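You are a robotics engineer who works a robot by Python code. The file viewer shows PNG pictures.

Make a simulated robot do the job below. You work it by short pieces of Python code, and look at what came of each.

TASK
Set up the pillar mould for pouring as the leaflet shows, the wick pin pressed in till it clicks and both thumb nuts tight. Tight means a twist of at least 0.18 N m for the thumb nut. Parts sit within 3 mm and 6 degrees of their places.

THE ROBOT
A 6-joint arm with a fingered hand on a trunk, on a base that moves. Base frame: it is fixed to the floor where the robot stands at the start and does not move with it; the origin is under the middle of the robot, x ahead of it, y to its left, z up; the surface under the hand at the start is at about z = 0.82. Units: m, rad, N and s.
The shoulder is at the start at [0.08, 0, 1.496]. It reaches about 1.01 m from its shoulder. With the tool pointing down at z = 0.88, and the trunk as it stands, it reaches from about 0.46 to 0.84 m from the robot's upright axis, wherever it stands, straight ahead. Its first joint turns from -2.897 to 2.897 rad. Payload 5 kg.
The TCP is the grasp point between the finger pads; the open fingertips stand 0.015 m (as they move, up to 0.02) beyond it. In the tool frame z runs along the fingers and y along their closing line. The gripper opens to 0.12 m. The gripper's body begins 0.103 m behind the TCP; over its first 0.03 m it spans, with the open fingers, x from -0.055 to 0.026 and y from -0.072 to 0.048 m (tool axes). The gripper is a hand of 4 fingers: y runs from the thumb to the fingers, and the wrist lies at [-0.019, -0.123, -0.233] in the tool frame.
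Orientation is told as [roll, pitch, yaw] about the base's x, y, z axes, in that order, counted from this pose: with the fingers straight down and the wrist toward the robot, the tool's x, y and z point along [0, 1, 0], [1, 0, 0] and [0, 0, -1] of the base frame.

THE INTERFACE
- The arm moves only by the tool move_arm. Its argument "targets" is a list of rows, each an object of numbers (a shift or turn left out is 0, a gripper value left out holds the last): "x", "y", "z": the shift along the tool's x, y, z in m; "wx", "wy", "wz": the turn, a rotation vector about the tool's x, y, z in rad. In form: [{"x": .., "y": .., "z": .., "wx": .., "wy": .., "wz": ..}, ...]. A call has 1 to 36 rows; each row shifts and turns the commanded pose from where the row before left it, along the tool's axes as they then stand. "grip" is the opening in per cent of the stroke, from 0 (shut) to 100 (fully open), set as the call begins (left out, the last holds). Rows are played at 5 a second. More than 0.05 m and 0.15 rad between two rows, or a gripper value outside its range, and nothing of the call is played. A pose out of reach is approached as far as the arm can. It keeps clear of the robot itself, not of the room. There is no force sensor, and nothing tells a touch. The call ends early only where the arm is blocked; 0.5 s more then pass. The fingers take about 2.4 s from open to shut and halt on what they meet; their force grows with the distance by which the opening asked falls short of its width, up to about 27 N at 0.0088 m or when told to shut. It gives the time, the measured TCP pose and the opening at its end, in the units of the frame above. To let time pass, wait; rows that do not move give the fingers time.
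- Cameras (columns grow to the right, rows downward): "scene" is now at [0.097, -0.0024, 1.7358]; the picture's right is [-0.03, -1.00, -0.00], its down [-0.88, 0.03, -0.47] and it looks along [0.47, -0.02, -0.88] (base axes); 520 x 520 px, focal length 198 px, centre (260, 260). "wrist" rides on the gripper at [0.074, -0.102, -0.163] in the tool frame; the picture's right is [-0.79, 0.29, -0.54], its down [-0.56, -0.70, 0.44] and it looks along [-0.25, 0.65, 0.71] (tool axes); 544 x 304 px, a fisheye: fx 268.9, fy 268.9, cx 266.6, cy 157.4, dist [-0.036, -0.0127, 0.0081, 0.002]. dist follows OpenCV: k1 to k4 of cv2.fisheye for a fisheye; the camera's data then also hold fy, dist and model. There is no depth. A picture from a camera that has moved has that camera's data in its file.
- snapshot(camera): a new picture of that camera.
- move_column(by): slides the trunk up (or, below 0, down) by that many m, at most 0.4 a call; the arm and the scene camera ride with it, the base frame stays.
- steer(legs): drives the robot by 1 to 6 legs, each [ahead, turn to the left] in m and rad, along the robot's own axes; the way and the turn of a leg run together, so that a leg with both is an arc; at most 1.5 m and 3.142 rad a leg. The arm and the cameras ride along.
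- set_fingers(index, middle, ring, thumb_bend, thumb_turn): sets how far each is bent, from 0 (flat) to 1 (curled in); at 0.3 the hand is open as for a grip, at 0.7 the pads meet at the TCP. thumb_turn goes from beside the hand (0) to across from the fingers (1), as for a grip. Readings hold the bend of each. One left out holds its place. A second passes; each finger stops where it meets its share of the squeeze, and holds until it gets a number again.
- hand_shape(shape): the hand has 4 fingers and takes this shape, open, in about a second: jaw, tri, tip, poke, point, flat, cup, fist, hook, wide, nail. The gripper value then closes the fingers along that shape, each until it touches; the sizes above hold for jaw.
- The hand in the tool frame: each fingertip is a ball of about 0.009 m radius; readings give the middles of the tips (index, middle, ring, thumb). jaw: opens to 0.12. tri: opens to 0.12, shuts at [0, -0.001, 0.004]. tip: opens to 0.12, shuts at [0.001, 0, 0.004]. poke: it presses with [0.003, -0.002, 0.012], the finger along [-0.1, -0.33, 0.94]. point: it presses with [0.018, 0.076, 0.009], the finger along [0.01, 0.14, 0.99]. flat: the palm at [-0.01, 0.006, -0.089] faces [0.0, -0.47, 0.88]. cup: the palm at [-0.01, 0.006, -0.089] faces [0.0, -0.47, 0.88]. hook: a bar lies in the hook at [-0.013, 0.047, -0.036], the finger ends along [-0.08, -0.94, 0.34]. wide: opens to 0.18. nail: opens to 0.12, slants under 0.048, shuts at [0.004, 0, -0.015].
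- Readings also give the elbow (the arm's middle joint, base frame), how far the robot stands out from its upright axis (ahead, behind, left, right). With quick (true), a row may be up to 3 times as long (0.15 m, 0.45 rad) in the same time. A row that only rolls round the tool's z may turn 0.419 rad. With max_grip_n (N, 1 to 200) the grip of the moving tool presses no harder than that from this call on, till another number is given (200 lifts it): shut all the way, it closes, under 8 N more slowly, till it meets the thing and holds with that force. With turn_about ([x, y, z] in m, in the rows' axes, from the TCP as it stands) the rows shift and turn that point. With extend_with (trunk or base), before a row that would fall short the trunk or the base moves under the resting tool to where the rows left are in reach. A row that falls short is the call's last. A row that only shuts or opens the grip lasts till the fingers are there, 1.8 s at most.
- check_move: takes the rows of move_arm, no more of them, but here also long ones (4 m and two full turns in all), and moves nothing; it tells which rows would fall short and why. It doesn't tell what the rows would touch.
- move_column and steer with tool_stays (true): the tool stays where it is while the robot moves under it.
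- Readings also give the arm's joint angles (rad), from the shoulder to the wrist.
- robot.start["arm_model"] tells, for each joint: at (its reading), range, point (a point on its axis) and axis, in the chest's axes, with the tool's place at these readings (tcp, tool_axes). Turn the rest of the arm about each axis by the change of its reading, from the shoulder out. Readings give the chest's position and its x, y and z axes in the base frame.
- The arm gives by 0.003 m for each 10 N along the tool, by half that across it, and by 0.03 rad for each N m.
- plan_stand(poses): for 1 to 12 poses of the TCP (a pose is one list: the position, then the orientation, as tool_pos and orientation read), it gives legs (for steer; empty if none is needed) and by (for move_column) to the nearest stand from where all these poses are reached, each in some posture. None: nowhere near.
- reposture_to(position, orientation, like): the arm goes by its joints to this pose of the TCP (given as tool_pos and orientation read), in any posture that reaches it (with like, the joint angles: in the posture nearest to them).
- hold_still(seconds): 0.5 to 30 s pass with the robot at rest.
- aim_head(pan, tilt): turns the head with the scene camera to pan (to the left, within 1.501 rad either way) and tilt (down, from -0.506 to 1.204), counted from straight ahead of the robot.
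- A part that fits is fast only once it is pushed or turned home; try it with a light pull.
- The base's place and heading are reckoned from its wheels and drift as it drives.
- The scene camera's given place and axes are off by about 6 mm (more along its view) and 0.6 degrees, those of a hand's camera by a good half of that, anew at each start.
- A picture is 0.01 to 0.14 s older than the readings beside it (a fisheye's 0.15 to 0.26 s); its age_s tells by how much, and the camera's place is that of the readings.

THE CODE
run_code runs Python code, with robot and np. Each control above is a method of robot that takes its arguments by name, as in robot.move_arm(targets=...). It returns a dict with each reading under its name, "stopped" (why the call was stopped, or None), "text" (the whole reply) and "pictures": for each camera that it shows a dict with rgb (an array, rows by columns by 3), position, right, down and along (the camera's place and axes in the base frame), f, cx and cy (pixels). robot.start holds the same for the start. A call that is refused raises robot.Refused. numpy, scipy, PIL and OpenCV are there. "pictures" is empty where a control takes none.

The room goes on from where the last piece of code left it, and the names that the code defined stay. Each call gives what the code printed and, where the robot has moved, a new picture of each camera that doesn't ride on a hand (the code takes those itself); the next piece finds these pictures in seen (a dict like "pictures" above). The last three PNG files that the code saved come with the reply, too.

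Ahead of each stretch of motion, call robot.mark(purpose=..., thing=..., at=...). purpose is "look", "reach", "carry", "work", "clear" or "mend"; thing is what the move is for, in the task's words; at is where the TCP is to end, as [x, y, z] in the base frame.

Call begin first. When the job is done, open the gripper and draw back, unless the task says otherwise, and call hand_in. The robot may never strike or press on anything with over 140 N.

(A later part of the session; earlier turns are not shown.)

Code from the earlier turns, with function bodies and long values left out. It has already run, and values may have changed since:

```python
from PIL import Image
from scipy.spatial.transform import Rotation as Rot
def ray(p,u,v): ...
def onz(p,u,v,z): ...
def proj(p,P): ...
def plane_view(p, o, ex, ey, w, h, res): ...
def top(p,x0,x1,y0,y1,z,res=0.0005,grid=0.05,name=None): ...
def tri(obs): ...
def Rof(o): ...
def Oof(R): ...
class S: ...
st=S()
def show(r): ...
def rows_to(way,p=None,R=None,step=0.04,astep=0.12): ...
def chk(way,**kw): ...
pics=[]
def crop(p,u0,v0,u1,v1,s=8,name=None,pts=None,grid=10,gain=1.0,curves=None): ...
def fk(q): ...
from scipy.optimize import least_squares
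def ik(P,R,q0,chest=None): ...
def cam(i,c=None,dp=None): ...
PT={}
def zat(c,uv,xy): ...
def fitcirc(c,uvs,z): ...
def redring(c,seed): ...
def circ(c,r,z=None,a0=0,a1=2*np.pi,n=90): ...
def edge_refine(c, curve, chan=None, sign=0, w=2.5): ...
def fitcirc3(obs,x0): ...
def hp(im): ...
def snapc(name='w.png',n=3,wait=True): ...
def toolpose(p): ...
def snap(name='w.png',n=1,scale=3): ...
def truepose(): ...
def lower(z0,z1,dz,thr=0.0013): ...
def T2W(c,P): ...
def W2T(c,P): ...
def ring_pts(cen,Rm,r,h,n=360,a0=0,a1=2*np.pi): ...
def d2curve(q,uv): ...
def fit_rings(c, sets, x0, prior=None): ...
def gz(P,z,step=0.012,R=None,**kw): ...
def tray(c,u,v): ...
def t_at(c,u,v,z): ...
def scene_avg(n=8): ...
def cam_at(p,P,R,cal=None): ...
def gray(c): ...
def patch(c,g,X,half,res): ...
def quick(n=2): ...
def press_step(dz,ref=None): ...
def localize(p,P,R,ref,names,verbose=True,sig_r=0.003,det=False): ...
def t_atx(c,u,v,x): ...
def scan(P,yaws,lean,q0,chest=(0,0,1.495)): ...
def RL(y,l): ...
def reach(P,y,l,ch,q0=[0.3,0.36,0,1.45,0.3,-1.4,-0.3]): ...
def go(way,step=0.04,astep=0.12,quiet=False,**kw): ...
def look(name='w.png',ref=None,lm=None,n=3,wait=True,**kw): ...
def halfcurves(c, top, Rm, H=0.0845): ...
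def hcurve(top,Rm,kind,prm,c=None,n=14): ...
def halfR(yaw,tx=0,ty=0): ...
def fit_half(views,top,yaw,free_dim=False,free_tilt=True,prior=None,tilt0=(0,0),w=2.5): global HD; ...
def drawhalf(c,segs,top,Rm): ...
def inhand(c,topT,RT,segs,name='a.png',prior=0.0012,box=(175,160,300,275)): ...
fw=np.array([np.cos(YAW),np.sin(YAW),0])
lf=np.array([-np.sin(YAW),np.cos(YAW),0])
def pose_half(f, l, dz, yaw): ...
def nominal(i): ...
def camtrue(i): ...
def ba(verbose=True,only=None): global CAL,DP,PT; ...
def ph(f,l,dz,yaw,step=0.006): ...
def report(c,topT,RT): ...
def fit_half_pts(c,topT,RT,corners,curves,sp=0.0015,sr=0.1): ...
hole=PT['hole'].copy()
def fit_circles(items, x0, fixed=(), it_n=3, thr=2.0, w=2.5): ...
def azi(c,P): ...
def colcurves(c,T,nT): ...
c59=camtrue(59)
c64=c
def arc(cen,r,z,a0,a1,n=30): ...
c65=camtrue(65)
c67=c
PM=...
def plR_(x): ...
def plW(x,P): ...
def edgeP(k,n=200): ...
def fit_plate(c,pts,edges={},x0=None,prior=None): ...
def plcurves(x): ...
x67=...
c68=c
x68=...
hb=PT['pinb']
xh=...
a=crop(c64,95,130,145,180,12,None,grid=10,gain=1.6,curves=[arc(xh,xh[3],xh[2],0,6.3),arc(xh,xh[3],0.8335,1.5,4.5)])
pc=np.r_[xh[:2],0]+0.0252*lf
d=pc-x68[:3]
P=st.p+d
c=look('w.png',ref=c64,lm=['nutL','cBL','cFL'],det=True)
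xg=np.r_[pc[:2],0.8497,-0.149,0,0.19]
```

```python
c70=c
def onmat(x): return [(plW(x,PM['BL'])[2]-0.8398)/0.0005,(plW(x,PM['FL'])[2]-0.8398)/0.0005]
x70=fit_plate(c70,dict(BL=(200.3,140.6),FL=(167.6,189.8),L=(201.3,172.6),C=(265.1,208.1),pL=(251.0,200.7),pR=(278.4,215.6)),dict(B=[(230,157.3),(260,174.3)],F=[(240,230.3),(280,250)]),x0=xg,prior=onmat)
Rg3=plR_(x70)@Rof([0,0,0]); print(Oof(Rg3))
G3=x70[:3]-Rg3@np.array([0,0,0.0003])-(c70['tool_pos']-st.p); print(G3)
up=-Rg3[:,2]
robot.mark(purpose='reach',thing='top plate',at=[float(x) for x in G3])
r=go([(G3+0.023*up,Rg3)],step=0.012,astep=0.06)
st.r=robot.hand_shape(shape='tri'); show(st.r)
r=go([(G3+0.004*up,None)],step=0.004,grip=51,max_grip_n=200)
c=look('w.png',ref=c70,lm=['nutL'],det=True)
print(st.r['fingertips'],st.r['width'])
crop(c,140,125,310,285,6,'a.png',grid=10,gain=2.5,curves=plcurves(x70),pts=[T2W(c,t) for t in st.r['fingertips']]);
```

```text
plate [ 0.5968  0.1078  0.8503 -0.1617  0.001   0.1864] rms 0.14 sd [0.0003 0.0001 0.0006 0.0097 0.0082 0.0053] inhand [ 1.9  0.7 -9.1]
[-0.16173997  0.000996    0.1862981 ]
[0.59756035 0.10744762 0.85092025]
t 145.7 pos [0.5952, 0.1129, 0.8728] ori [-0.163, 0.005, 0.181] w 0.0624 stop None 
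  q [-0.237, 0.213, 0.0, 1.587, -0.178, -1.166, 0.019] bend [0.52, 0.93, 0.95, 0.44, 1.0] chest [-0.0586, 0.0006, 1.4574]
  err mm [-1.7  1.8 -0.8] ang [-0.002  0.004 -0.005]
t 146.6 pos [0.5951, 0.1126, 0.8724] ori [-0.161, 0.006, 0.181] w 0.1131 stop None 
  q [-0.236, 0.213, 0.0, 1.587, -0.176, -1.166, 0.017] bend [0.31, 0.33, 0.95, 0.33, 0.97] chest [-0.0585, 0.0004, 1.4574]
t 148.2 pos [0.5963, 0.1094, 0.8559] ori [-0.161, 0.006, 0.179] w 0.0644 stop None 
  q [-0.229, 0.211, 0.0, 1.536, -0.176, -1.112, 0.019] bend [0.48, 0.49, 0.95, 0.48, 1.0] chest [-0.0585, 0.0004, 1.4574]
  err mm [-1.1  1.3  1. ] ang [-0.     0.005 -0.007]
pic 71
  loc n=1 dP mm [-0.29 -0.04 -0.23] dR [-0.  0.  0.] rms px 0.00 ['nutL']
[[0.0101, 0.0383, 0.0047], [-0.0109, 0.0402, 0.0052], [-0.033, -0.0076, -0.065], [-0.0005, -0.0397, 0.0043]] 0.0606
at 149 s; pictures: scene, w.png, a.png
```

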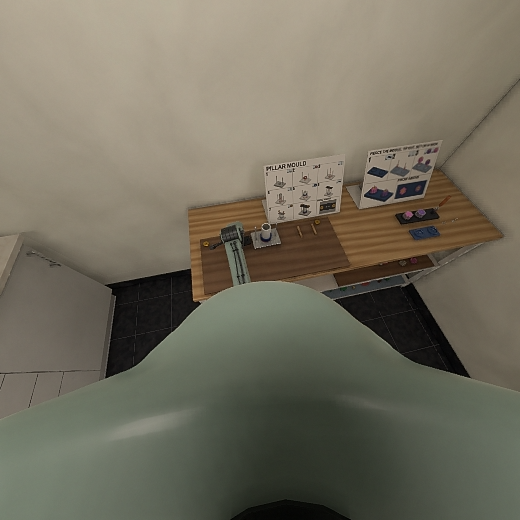

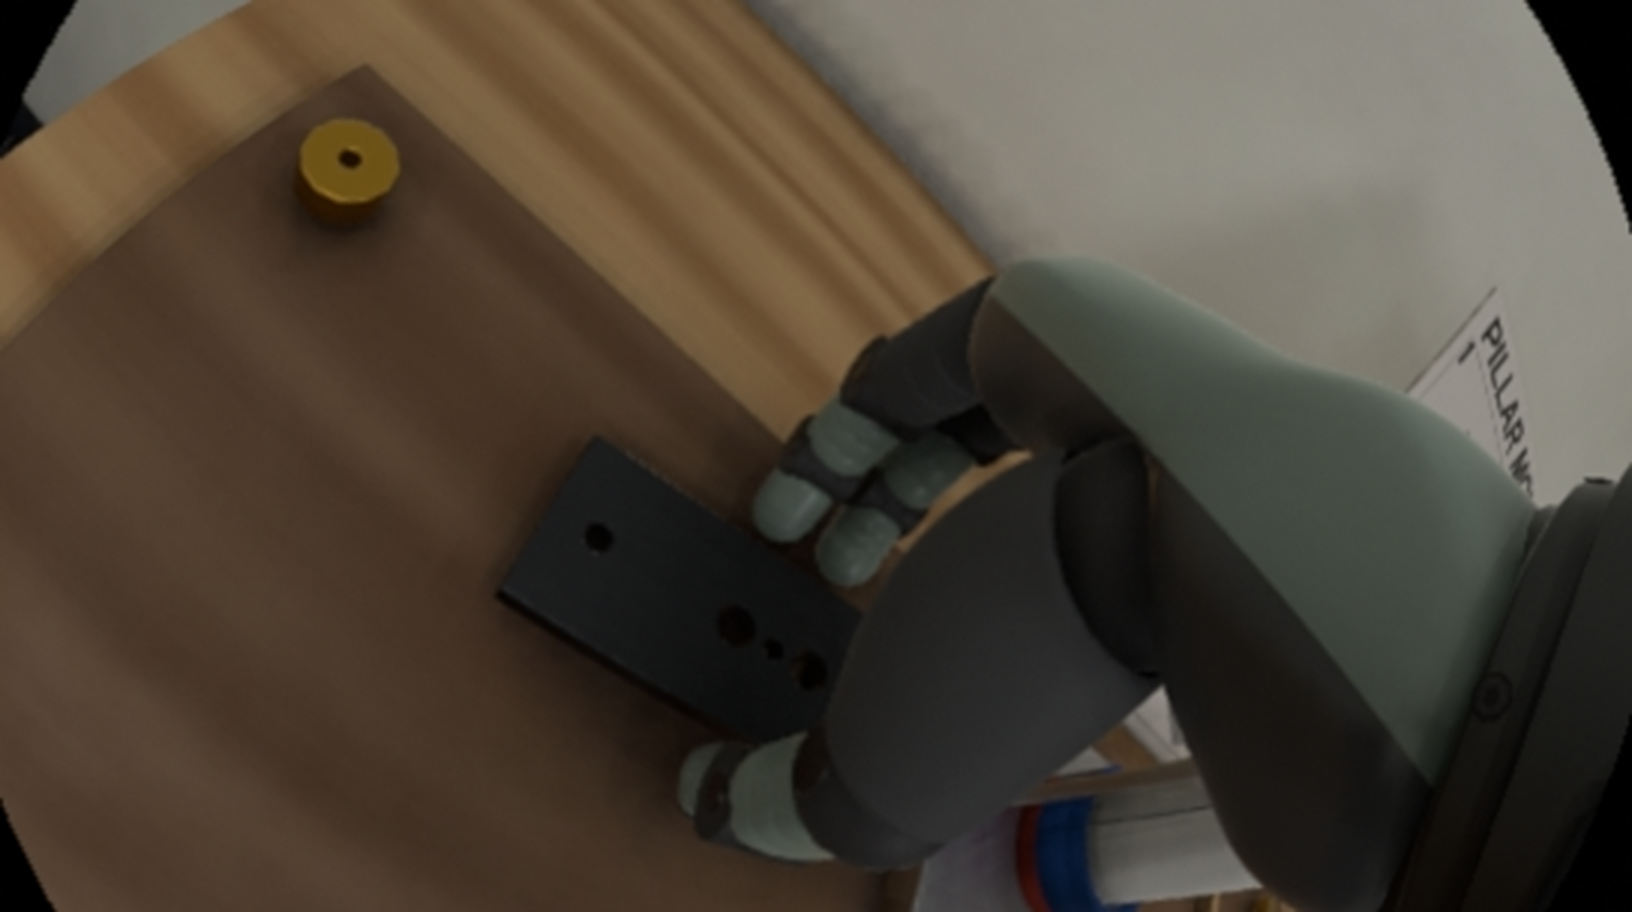

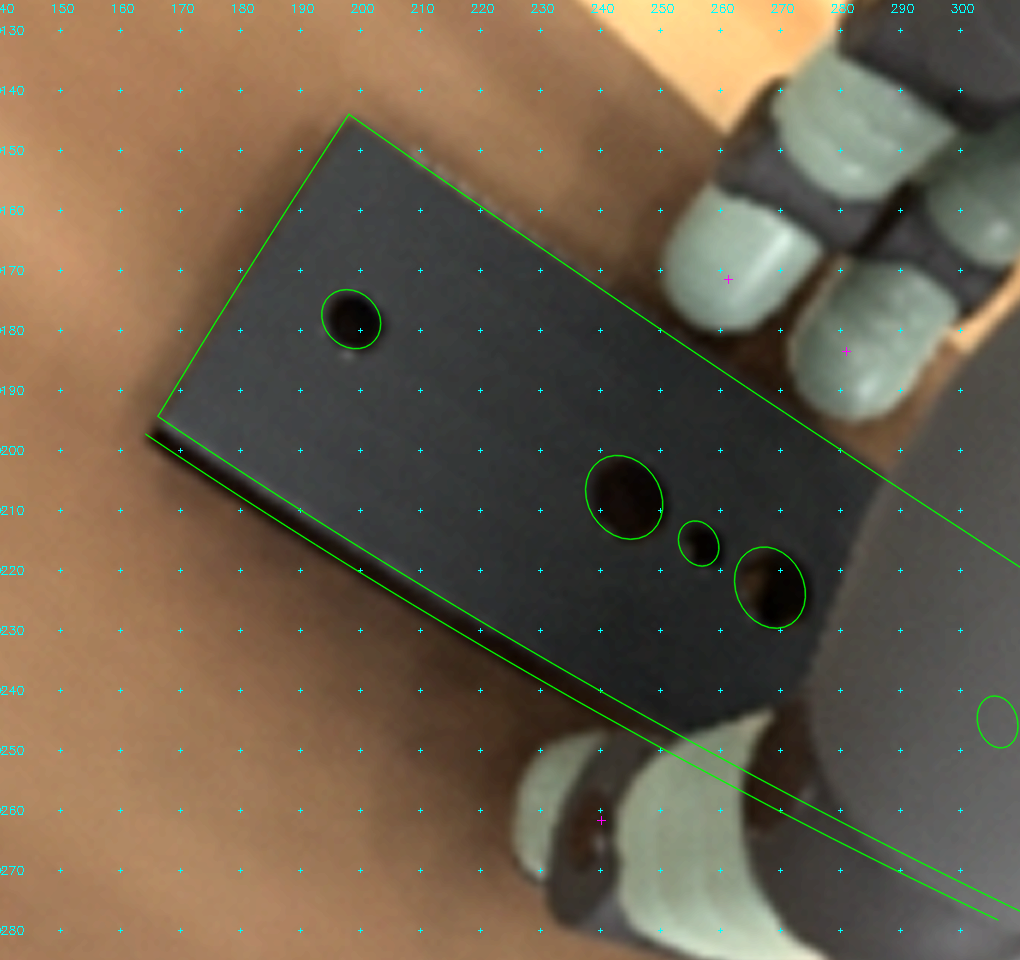

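```python
x71=fit_plate(c,dict(BL=(198.4,144.2),FL=(166.5,194.6),L=(198.9,178.4),C=(256.9,215.8),pL=(244.4,208.1),pR=(268.8,223.0)),x0=x70,prior=onmat)
ih=W2T(c,x71[:3])
P=st.p+st.R@np.array([ih[0],ih[1],ih[2]-0.0001])
r=go([(P,None)],step=0.003)
st.r=robot.move_arm(targets=[{}],grip=0,max_grip_n=9); show(st.r); print(st.r['fingertips'])
c=look('w.png',ref=c70,lm=['nutL'],det=True)
crop(c,140,125,310,285,6,'a.png',grid=10,gain=2.5,curves=plcurves(x71),pts=[T2W(c,t) for t in st.r['fingertips']]);
```

```text
plate [ 5.967e-01  1.075e-01  8.507e-01 -1.658e-01 -7.000e-04  1.850e-01] rms 0.05 sd [0.0003 0.0002 0.0004 0.0075 0.0104 0.0046] inhand [ 0.2 -0.6  4. ]
t 149.6 pos [0.5961, 0.1094, 0.8506] ori [-0.161, 0.006, 0.179] w 0.0605 stop None 
  q [-0.227, 0.208, 0.0, 1.529, -0.176, -1.101, 0.021] bend [0.5, 0.5, 0.95, 0.5, 1.0] chest [-0.0586, 0.0003, 1.4574]
  err mm [-0.9  1.9 -0.4] ang [-0.     0.005 -0.007]
t 151.1 pos [0.5962, 0.1095, 0.8503] ori [-0.161, 0.006, 0.181] w 0.0467 stop None 
  q [-0.227, 0.208, 0.0, 1.527, -0.176, -1.101, 0.021] bend [0.55, 0.55, 0.98, 0.54, 1.0] chest [-0.0584, 0.0004, 1.4574]
[[0.0111, 0.0314, 0.0041], [-0.0115, 0.0316, 0.0051], [-0.0328, -0.0081, -0.0712], [0.0007, -0.0336, 0.0036]]
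pic 72
  loc n=1 dP mm [-0.52 -0.06 -0.43] dR [-0.  0.  0.] rms px 0.00 ['nutL']
at 152 s; pictures: scene, w.png, a.png
```

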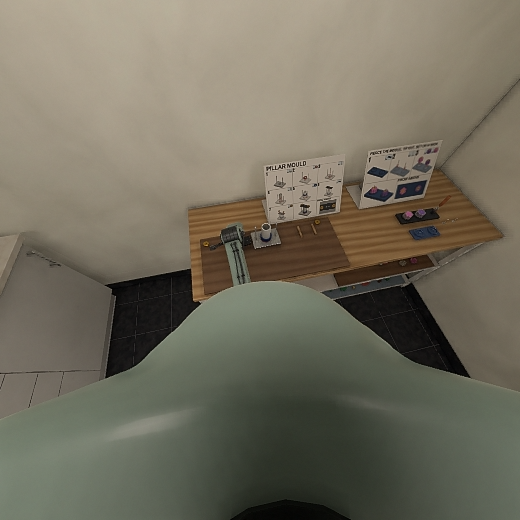

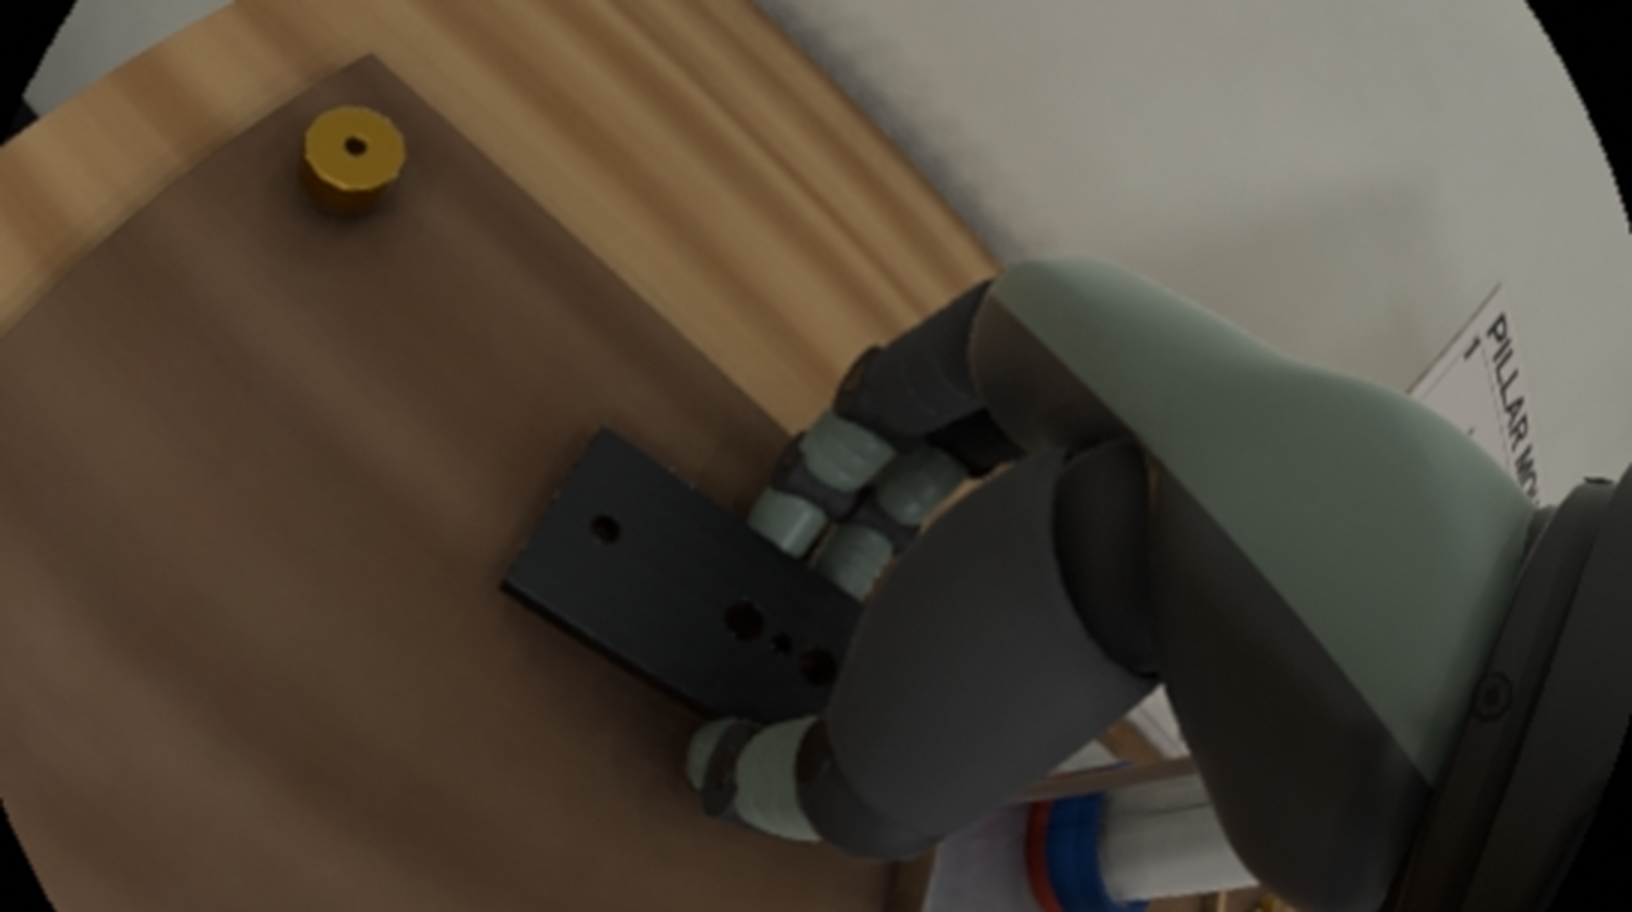

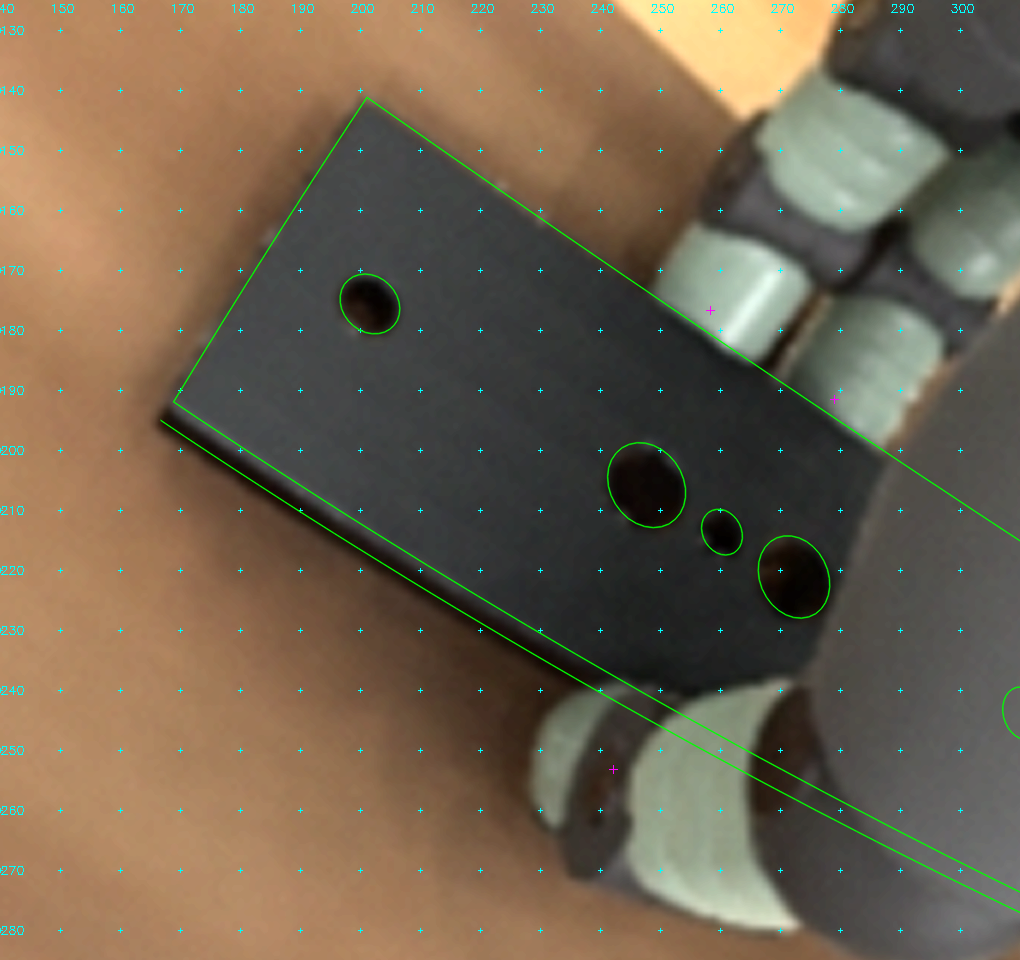

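```python
c72=c
def xin(c,x): return W2T(c,x[:3]), c['tool_R'].T@plR_(x)
def xout(c,T):
    M=c['tool_R']@T[1]; yaw=np.arctan2(M[1,0]-M[0,1],M[0,0]+M[1,1]); rv=Rot.from_matrix(Rot.from_rotvec([0,0,-yaw]).as_matrix()@M).as_rotvec()
    return np.r_[T2W(c,T[0]),rv[0],rv[1],yaw]
T72=xin(c72,x71)
robot.mark(purpose='carry',thing='top plate',at=[float(hole[0]),float(hole[1]),0.946])
r=go([(st.p+[0,0,0.008],None),(st.p+[0,0,0.028],Rof([0,0,0.2]))],step=0.008,astep=0.06)
c=look('w.png',ref=c70,lm=['nutL'],det=True)
print(st.r['fingertips'],st.r['width'])
crop(c,140,125,310,285,6,'a.png',grid=10,gain=2.5,curves=plcurves(xout(c,T72)),pts=[T2W(c,t) for t in st.r['fingertips']]);
```

```text
t 152.9 pos [0.5951, 0.1082, 0.8771] ori [-0.002, 0.008, 0.199] w 0.0458 stop None 
  q [-0.141, 0.215, 0.0, 1.6, 0.035, -1.176, -0.059] bend [0.55, 0.55, 1.0, 0.55, 1.0] chest [-0.0582, 0.0003, 1.4574]
  err mm [-1.9  0.7 -1.9] ang [-0.004  0.007 -0.001]
pic 73
  loc n=1 dP mm [-1.34 -0.46 -1.05] dR [-0.1  0.   0.1] rms px 0.01 ['nutL']
[[0.0111, 0.0314, 0.0041], [-0.0115, 0.0316, 0.0051], [-0.0333, -0.0055, -0.0776], [-0.0007, -0.0327, 0.0037]] 0.0446
at 153 s; pictures: scene, w.png, a.png
```

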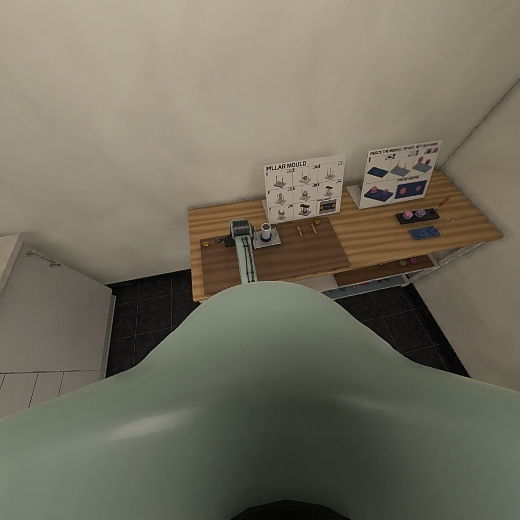

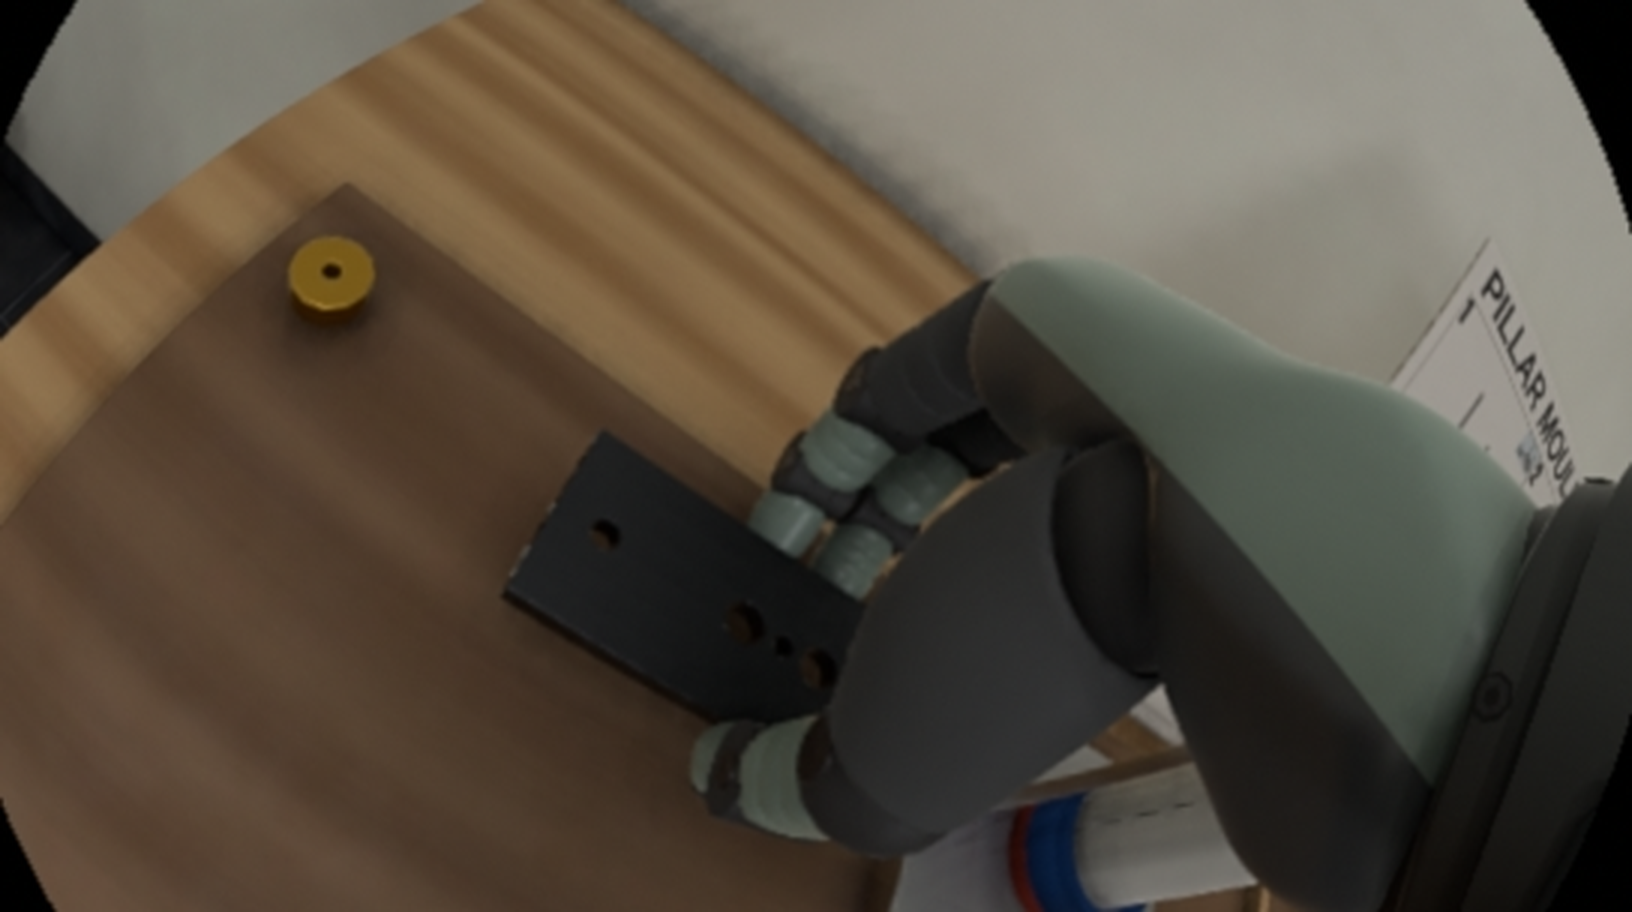

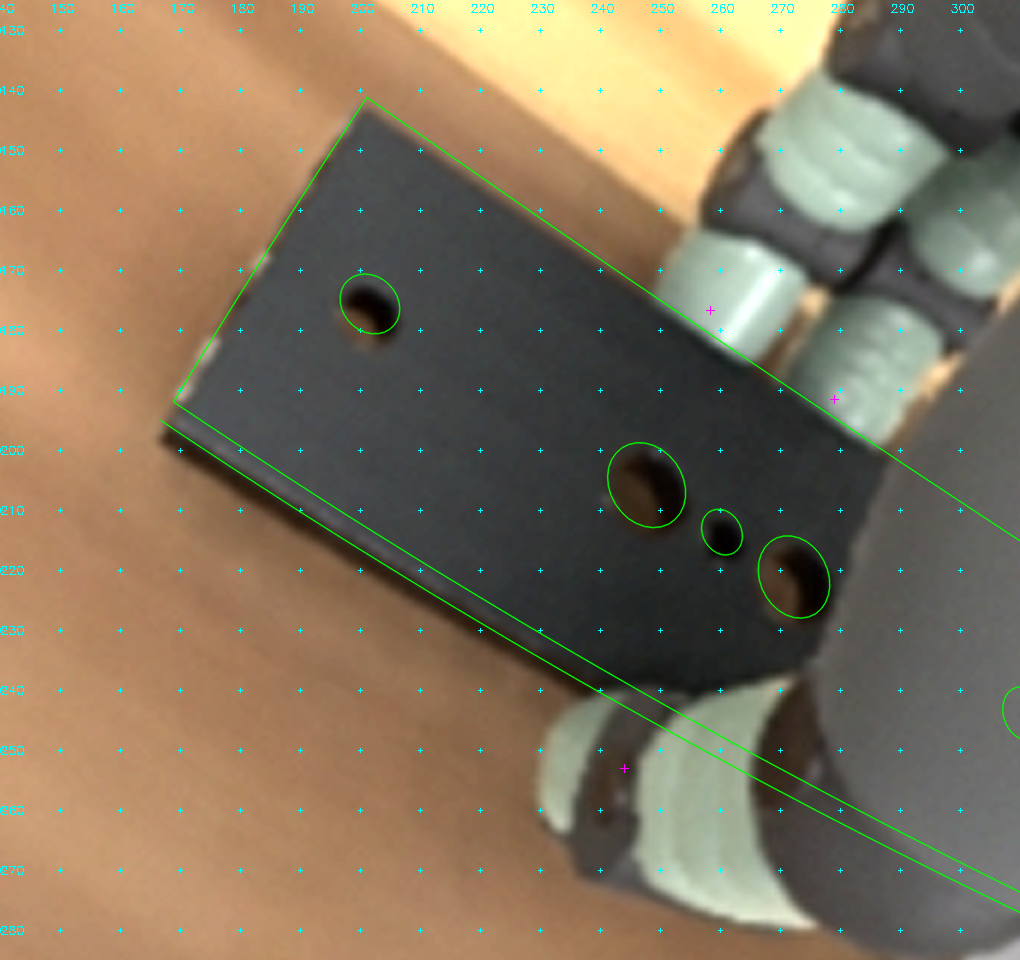

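```python
PT_=0.0063
def plate_items(c,fb=True):
    def seg(a,b,n=25): return lambda x: plW(x,np.linspace(a,b,n))
    def hl(k,r): return lambda x: plW(x,circ(np.array(PM[k],float),r,n=24))
    it=[(c,seg((0.0247,0.062,0),(0.0247,0.022,0)),(1,0,0)),(c,seg((0.022,0.0657,0),(-0.02,0.0657,0)),(1,0,0)),
        (c,hl('L',0.0038),(0,0.3,1.5)),(c,hl('pL',0.0055),(0,0.3,1.5)),(c,hl('pR',0.0055),(0,0.3,1.5)),(c,hl('C',0.003),(0,0.3,1.5))]
    if fb: it.append((c,seg((-0.0247,0.062,-0.0003),(-0.0247,0.016,-0.0003)),(-0.6,0,1.8)))
    return it
def auto_plate(c,x0,w=2.0,prior=None,thr=1.5,items=None):
    x=np.array(x0,float); items=plate_items(c) if items is None else items
    for it in range(3):
        ob=[]
        for cc,fn,ch in items:
            uv,sg=edge_refine(cc,fn(x),chan=ch,w=w if it==0 else 1.3); ob.append((cc,fn,uv,sg>thr))
        def f(x):
            res=[]
            for cc,fn,uv,ok in ob:
                q=proj(cc,fn(x)); t=np.gradient(q,axis=0); t/=np.linalg.norm(t,axis=1)[:,None]
                res.append((((uv-q)*np.stack([t[:,1],-t[:,0]],1)).sum(1)/0.4)[ok])
            if prior: res.append(np.atleast_1d(prior(x)))
            return np.concatenate(res)
        s=least_squares(f,x,loss='soft_l1',x_scale=[1e-3]*3+[0.02]*3); x=s.x
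    T=xin(c,x)
    print('plate',np.round(x,4),'rms %.2f n %d'%(np.std(s.fun)*0.4,len(s.fun)),'inhand',np.round(T[0]*1e3,1),np.round(Rot.from_matrix(Rof([0,0,0])@T[1]).as_rotvec(),3))
    return x
c73=c
_=auto_plate(c67,x67); _=auto_plate(c65,x67); _=auto_plate(c72,x71)
xg=xout(c73,T72); xg[:3]+=[-0.001,0,0]; xg[5]+=0.015
x73=auto_plate(c73,xg,w=2.5)
c=look('w.png',ref=c70,lm=['nutL'])
x74=auto_plate(c,x73)
crop(c,140,125,310,285,6,'a.png',grid=10,gain=2.5,curves=plcurves(x74),pts=[T2W(c,t) for t in st.r['fingertips']]);
```

```text
plate [ 0.4995  0.1217  0.8408 -0.0014 -0.0019  0.2012] rms 0.39 n 168 inhand [  2.5  -0.6 -12.4] [-0.003 -0.003  0.001]
plate [ 0.4996  0.1217  0.841   0.0015 -0.0079  0.2054] rms 0.33 n 169 inhand [ 4.4 -0.5 11. ] [ 0.001 -0.008  0.005]
plate [ 0.5944  0.1082  0.853  -0.1516  0.0072  0.1931] rms 0.43 n 161 inhand [ 0.7 -1.9 -2.6] [0.01  0.005 0.007]
plate [ 0.5936  0.1066  0.8799  0.02   -0.0085  0.2241] rms 0.43 n 162 inhand [-0.1 -2.1 -2. ] [ 0.02  -0.008  0.024]
pic 74
  loc n=1 dP mm [-1.3  -0.53 -1.07] dR [-0.1  0.   0.1] rms px 0.01 
plate [ 0.5941  0.1065  0.8791  0.0105 -0.011   0.221 ] rms 0.46 n 164 inhand [-0.2 -1.6 -1.2] [ 0.011 -0.011  0.021]
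at 154 s; pictures: scene, w.png, a.png
```

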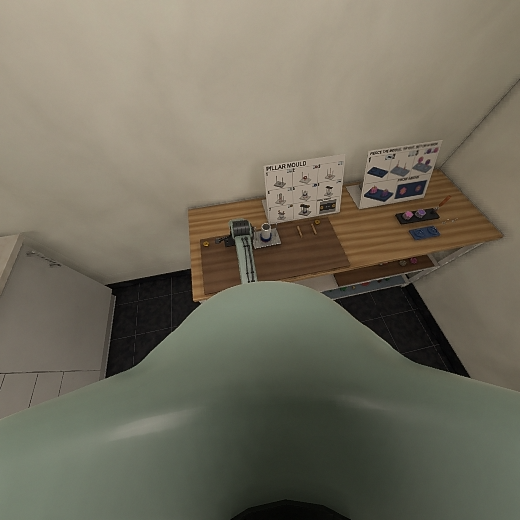

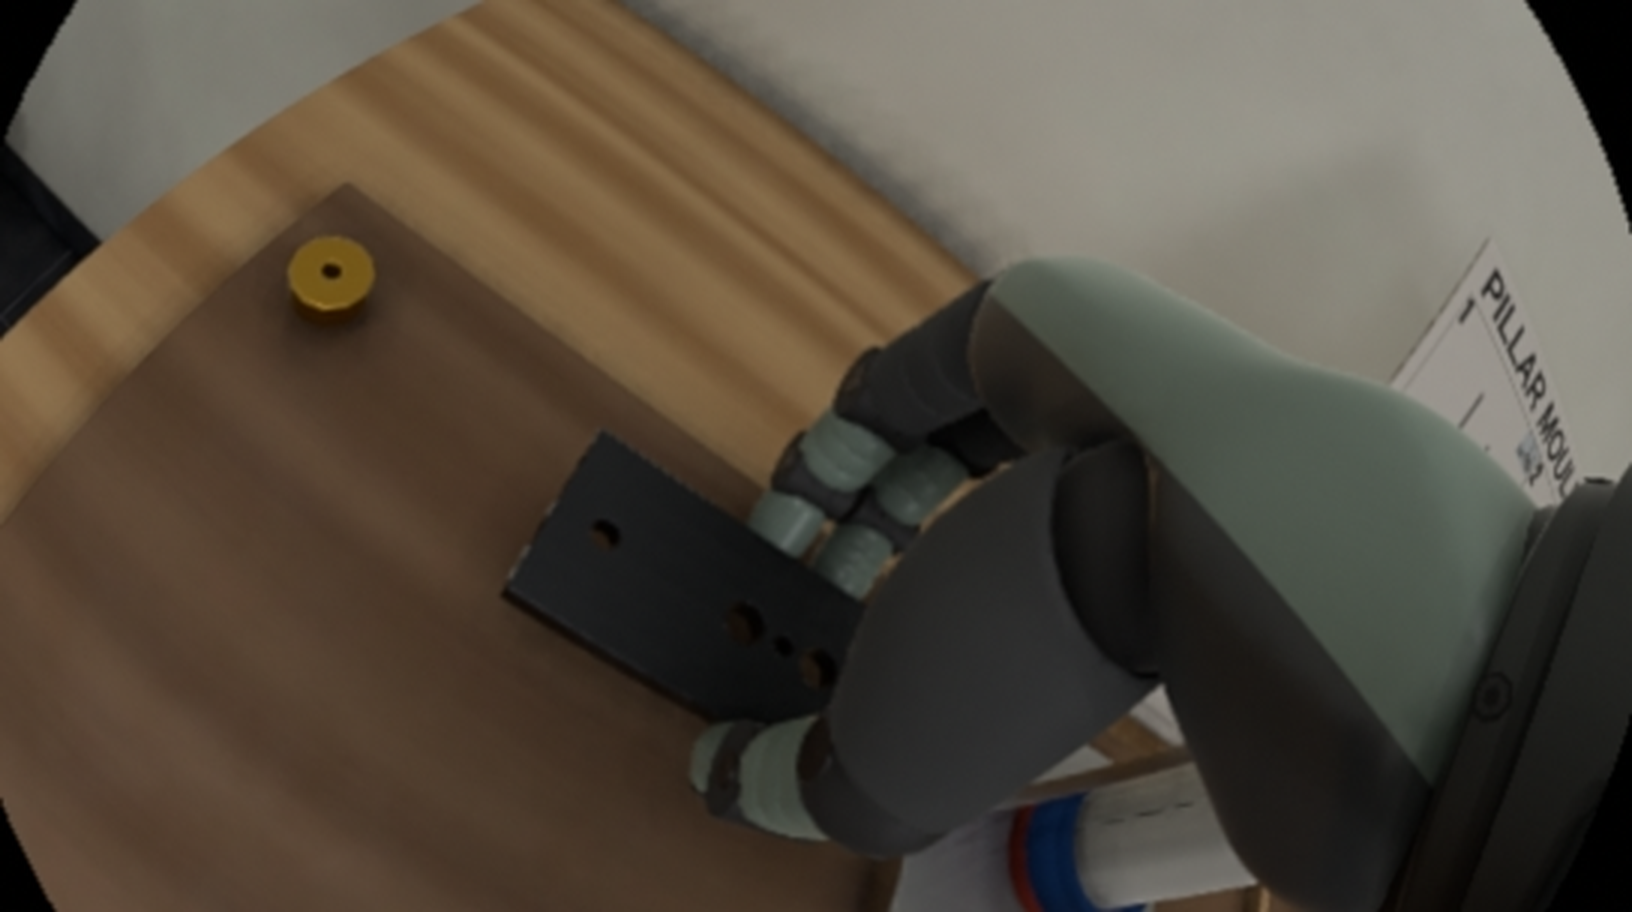

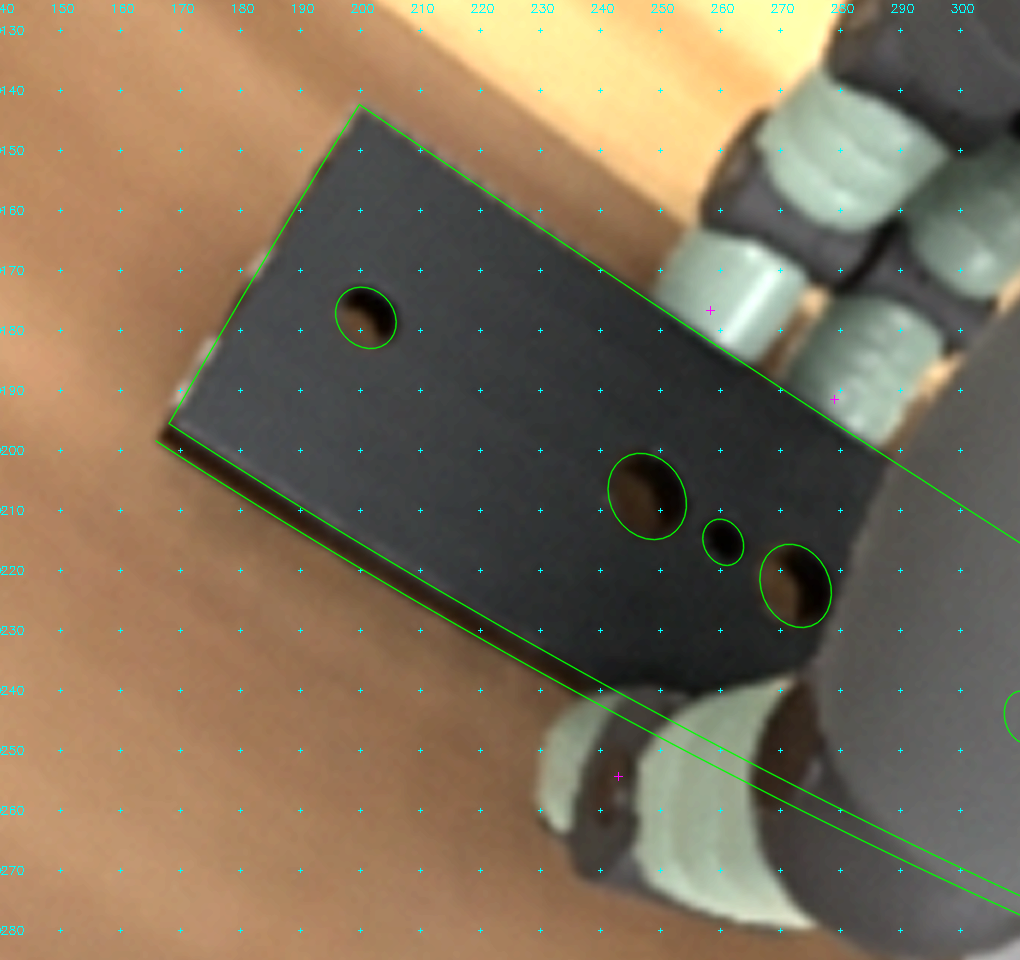

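```python
xx=x74.copy(); xx[:3]+=np.array([0.0005,-0.0002,-0.001])
TP=xin(c,xx); print(TP[0])
mid=(PT['pLt']+PT['pRt'])/2; mid[:2]=(mid[:2]+hole[:2])/2; print(mid)
YP=0.2005
def pose_plate(cen,yaw,T,tilt=(0,0)):
    R=plR_(np.r_[0,0,0,tilt,yaw])@T[1].T
    return np.asarray(cen)-R@T[0],R
TP=(TP[0],Rof([0,0,0]).T@Rot.from_rotvec([0.006,-0.004,0.021]).as_matrix())
P,R=pose_plate(np.r_[mid[:2],0.9775],YP,TP); P=P+np.array([0.0012,0,0]); print(P,Oof(R))
r=go([(np.r_[st.p[:2],0.965],None,0.025),(np.r_[st.p[:2]+[0.003,-0.015],0.984],None,0.025),(np.r_[P[:2]+[-0.002,0.012],0.984],R,0.025),(P,R,0.01)])
c=look('w.png',ref=c59,lm=['nutL','cBL','cFL','pinb','leafL'],det=True)
x75=auto_plate(c,xout(c,TP))
crop(c,120,125,310,285,5,'a.png',grid=10,gain=1.5,curves=plcurves(x75),pts=[PT[k] for k in ['pLt','pLb','cFL','cBL','pinb']]+[np.r_[hole[:2],0.965]]);
```

```text
[-0.00051561 -0.00113327 -0.00016923]
[ 0.62360442 -0.03708254  0.96026229]
[ 0.62582694 -0.03637403  0.9773232 ] [-0.00604159  0.00393668  0.17948802]
t 156.8 pos [0.6253, -0.0359, 0.9767] ori [-0.004, 0.01, 0.176] w 0.0445 stop None 
  q [0.154, 0.346, 0.0, 1.709, 0.19, -1.443, -0.295] bend [0.55, 0.55, 1.0, 0.55, 1.0] chest [-0.0574, -0.0002, 1.4565]
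  err mm [-0.5  0.5 -0.6] ang [ 0.001  0.006 -0.004]
pic 75
  loc n=4 dP mm [-1.12 -0.35  0.43] dR [-0.6 -0.3 -2.2] rms px 0.16 ['nutL', 'cBL', 'cFL', 'pinb']
plate [ 0.6234 -0.0364  0.9786 -0.0352 -0.0011  0.1722] rms 0.32 n 156 inhand [ 0.5 -1.2 -0.8] [-0.029 -0.005 -0.005]
at 157 s; pictures: scene, w.png, a.png
```

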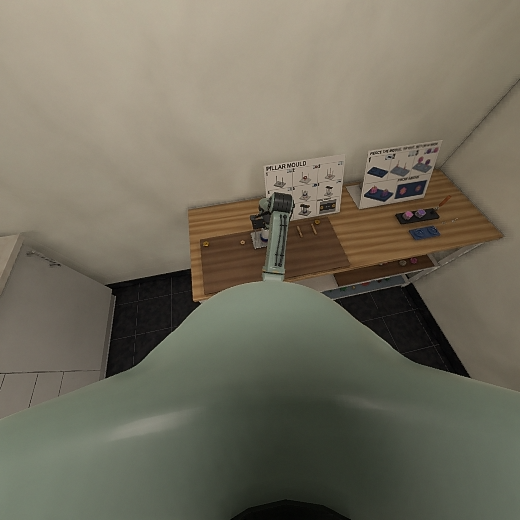

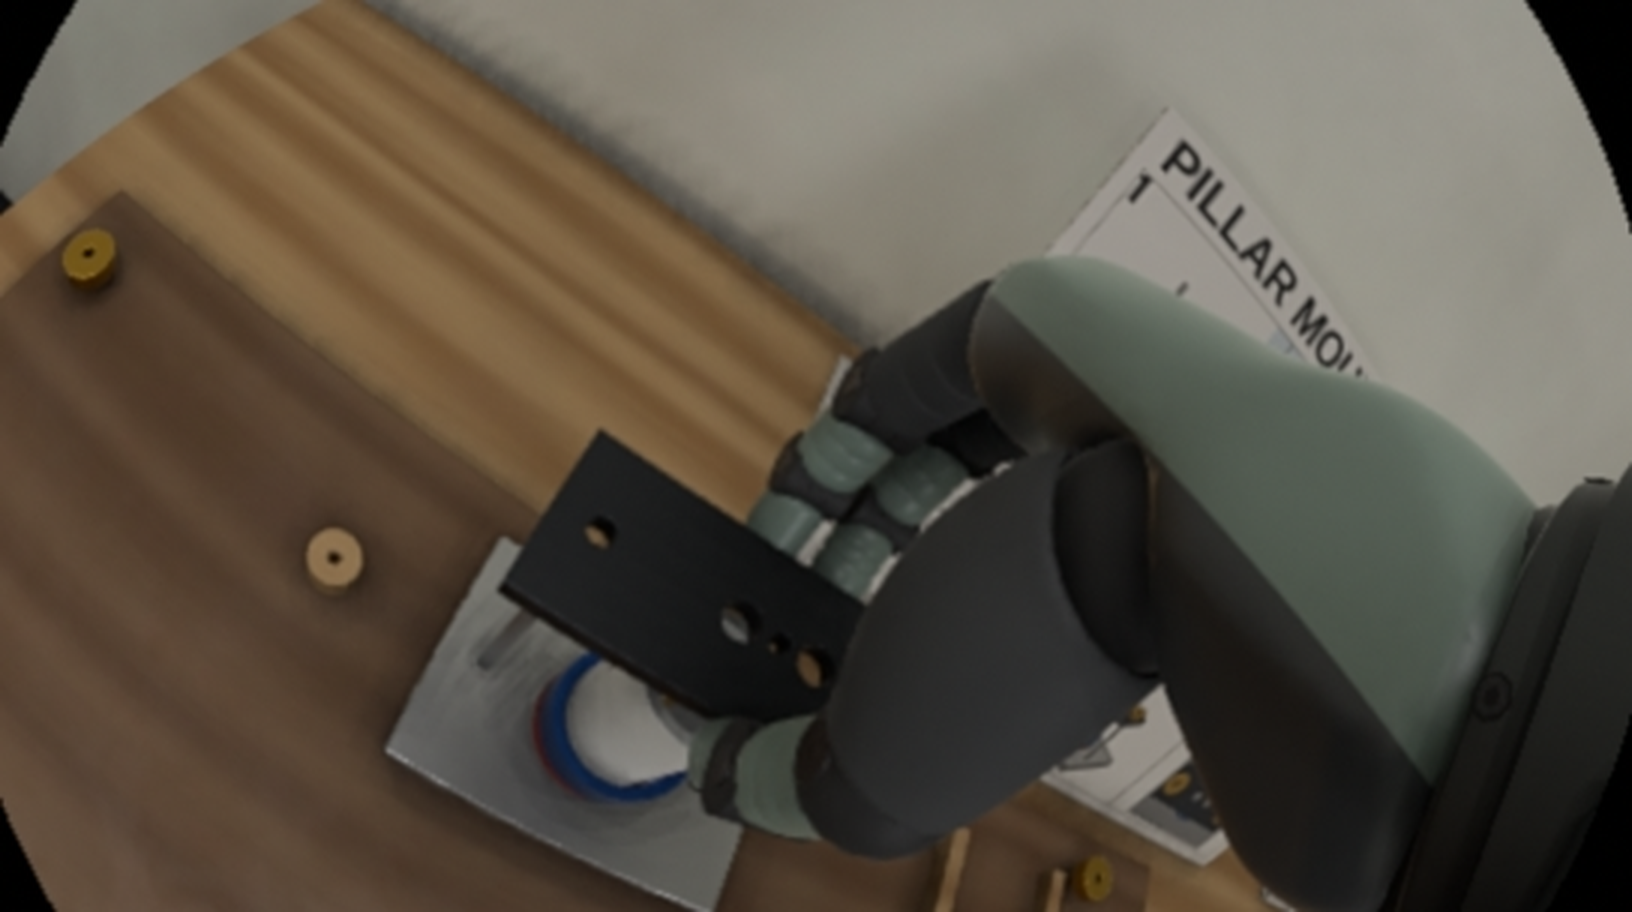

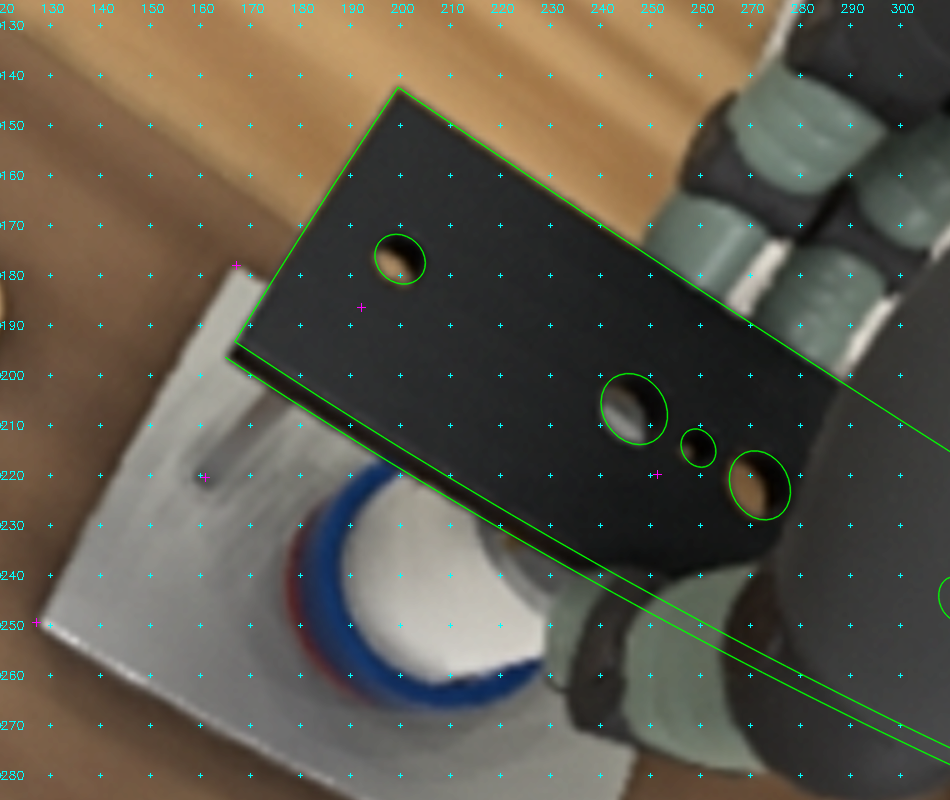

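```python
c75=c; c74=localize(pics[74],*pics[74]['cmd'],c70,['nutL'],verbose=False)
a=crop(c74,160,135,225,205,8,None,grid=5,gain=2.8); b=crop(c75,160,135,225,205,8,None,grid=5,gain=2.8)
a2=crop(c74,225,185,290,245,8,None,grid=5,gain=3.5); b2=crop(c75,225,185,290,245,8,None,grid=5,gain=3.5)
Image.fromarray(np.vstack([np.hstack([a,b]),np.hstack([a2,b2])])).save('a.png')
print(st.r['fingertips'])
```

```text
[[0.0102, 0.0321, 0.0052], [-0.0109, 0.0309, 0.0045], [-0.0333, -0.0055, -0.0776], [0.0007, -0.0332, 0.0037]]
at 157 s; pictures: a.png
```

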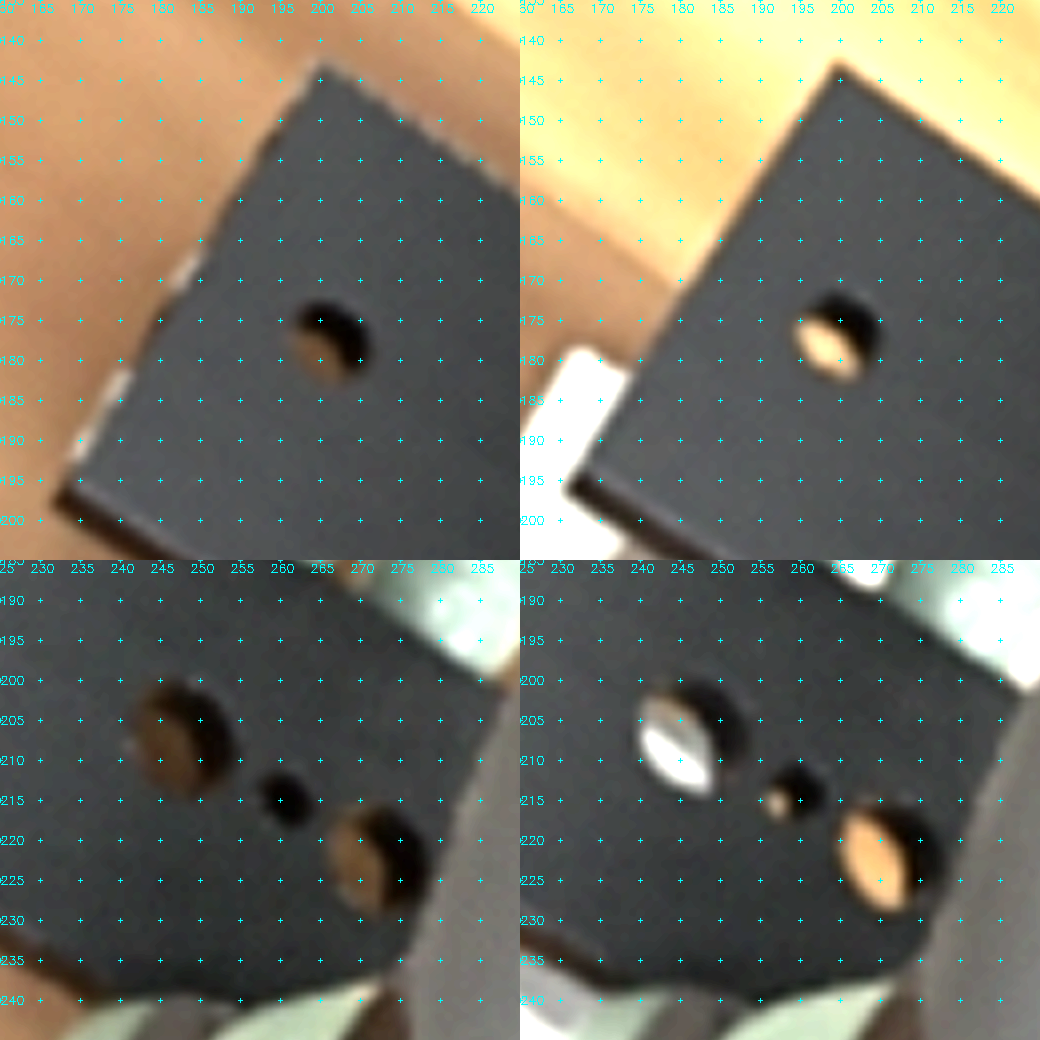

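```python
p74=dict(L=(201,177.8),pL=(247.7,207.3),C=(260.7,214.9),pR=(272.4,222.3),FL=(168.7,195.3),BL=(200.3,142.5))
p75=dict(L=(199.9,176.7),pL=(246.6,206.7),C=(259.7,214.3),pR=(271.5,221.9),FL=(167.4,193.6),BL=(199.7,142.2))
for cc,pp in ((c74,p74),(c75,p75)):
    x=fit_plate(cc,pp,x0=xout(cc,TP)); print('   rel',np.round(Rot.from_matrix(Rof([0,0,0])@xin(cc,x)[1]).as_rotvec(),3))
    x=fit_plate(cc,pp,x0=xout(cc,TP),prior=lambda x:[(x[3]+0.006)/0.012,(x[4]-0.004)/0.02,(W2T(cc,x[:3])[2]-0.0001)/0.0006]); print('   rel',np.round(Rot.from_matrix(Rof([0,0,0])@xin(cc,x)[1]).as_rotvec(),3))
x75b=x
for k,Q in (('L',PT['pLt']),('C',hole),('R',PT['pRt'])):
    d=plW(x75b,PM[k])-Q; print(k,'fw %.2f lf %.2f'%(d@fw*1e3,d@lf*1e3))
```

```text
plate [ 0.5951  0.1063  0.878   0.0051 -0.018   0.2182] rms 0.13 sd [0.0004 0.0001 0.0006 0.0139 0.0198 0.0066] inhand [-0.6 -0.7 -0.1]
   rel [ 0.005 -0.018  0.018]
plate [ 0.5951  0.1063  0.8779  0.001  -0.0134  0.2164] rms 0.16 sd [0.0003 0.0001 0.0004 0.0102 0.0156 0.0055] inhand [-0.6 -0.7 -0. ]
   rel [ 0.001 -0.013  0.016]
plate [ 0.624  -0.0365  0.9777 -0.0215 -0.009   0.179 ] rms 0.14 sd [0.0004 0.0001 0.0006 0.0146 0.02   0.0069] inhand [ 0.3 -0.7  0.1]
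   rel [-0.015 -0.013  0.002]
plate [ 6.239e-01 -3.650e-02  9.777e-01 -1.230e-02  2.000e-04  1.828e-01] rms 0.15 sd [0.0003 0.0001 0.0004 0.0097 0.0135 0.0054] inhand [ 0.4 -0.8  0. ]
   rel [-0.006 -0.004  0.005]
L fw 1.12 lf 0.32
C fw 0.64 lf 0.81
R fw -0.87 lf 0.06
at 157 s; pictures: none, as the robot has not moved
```

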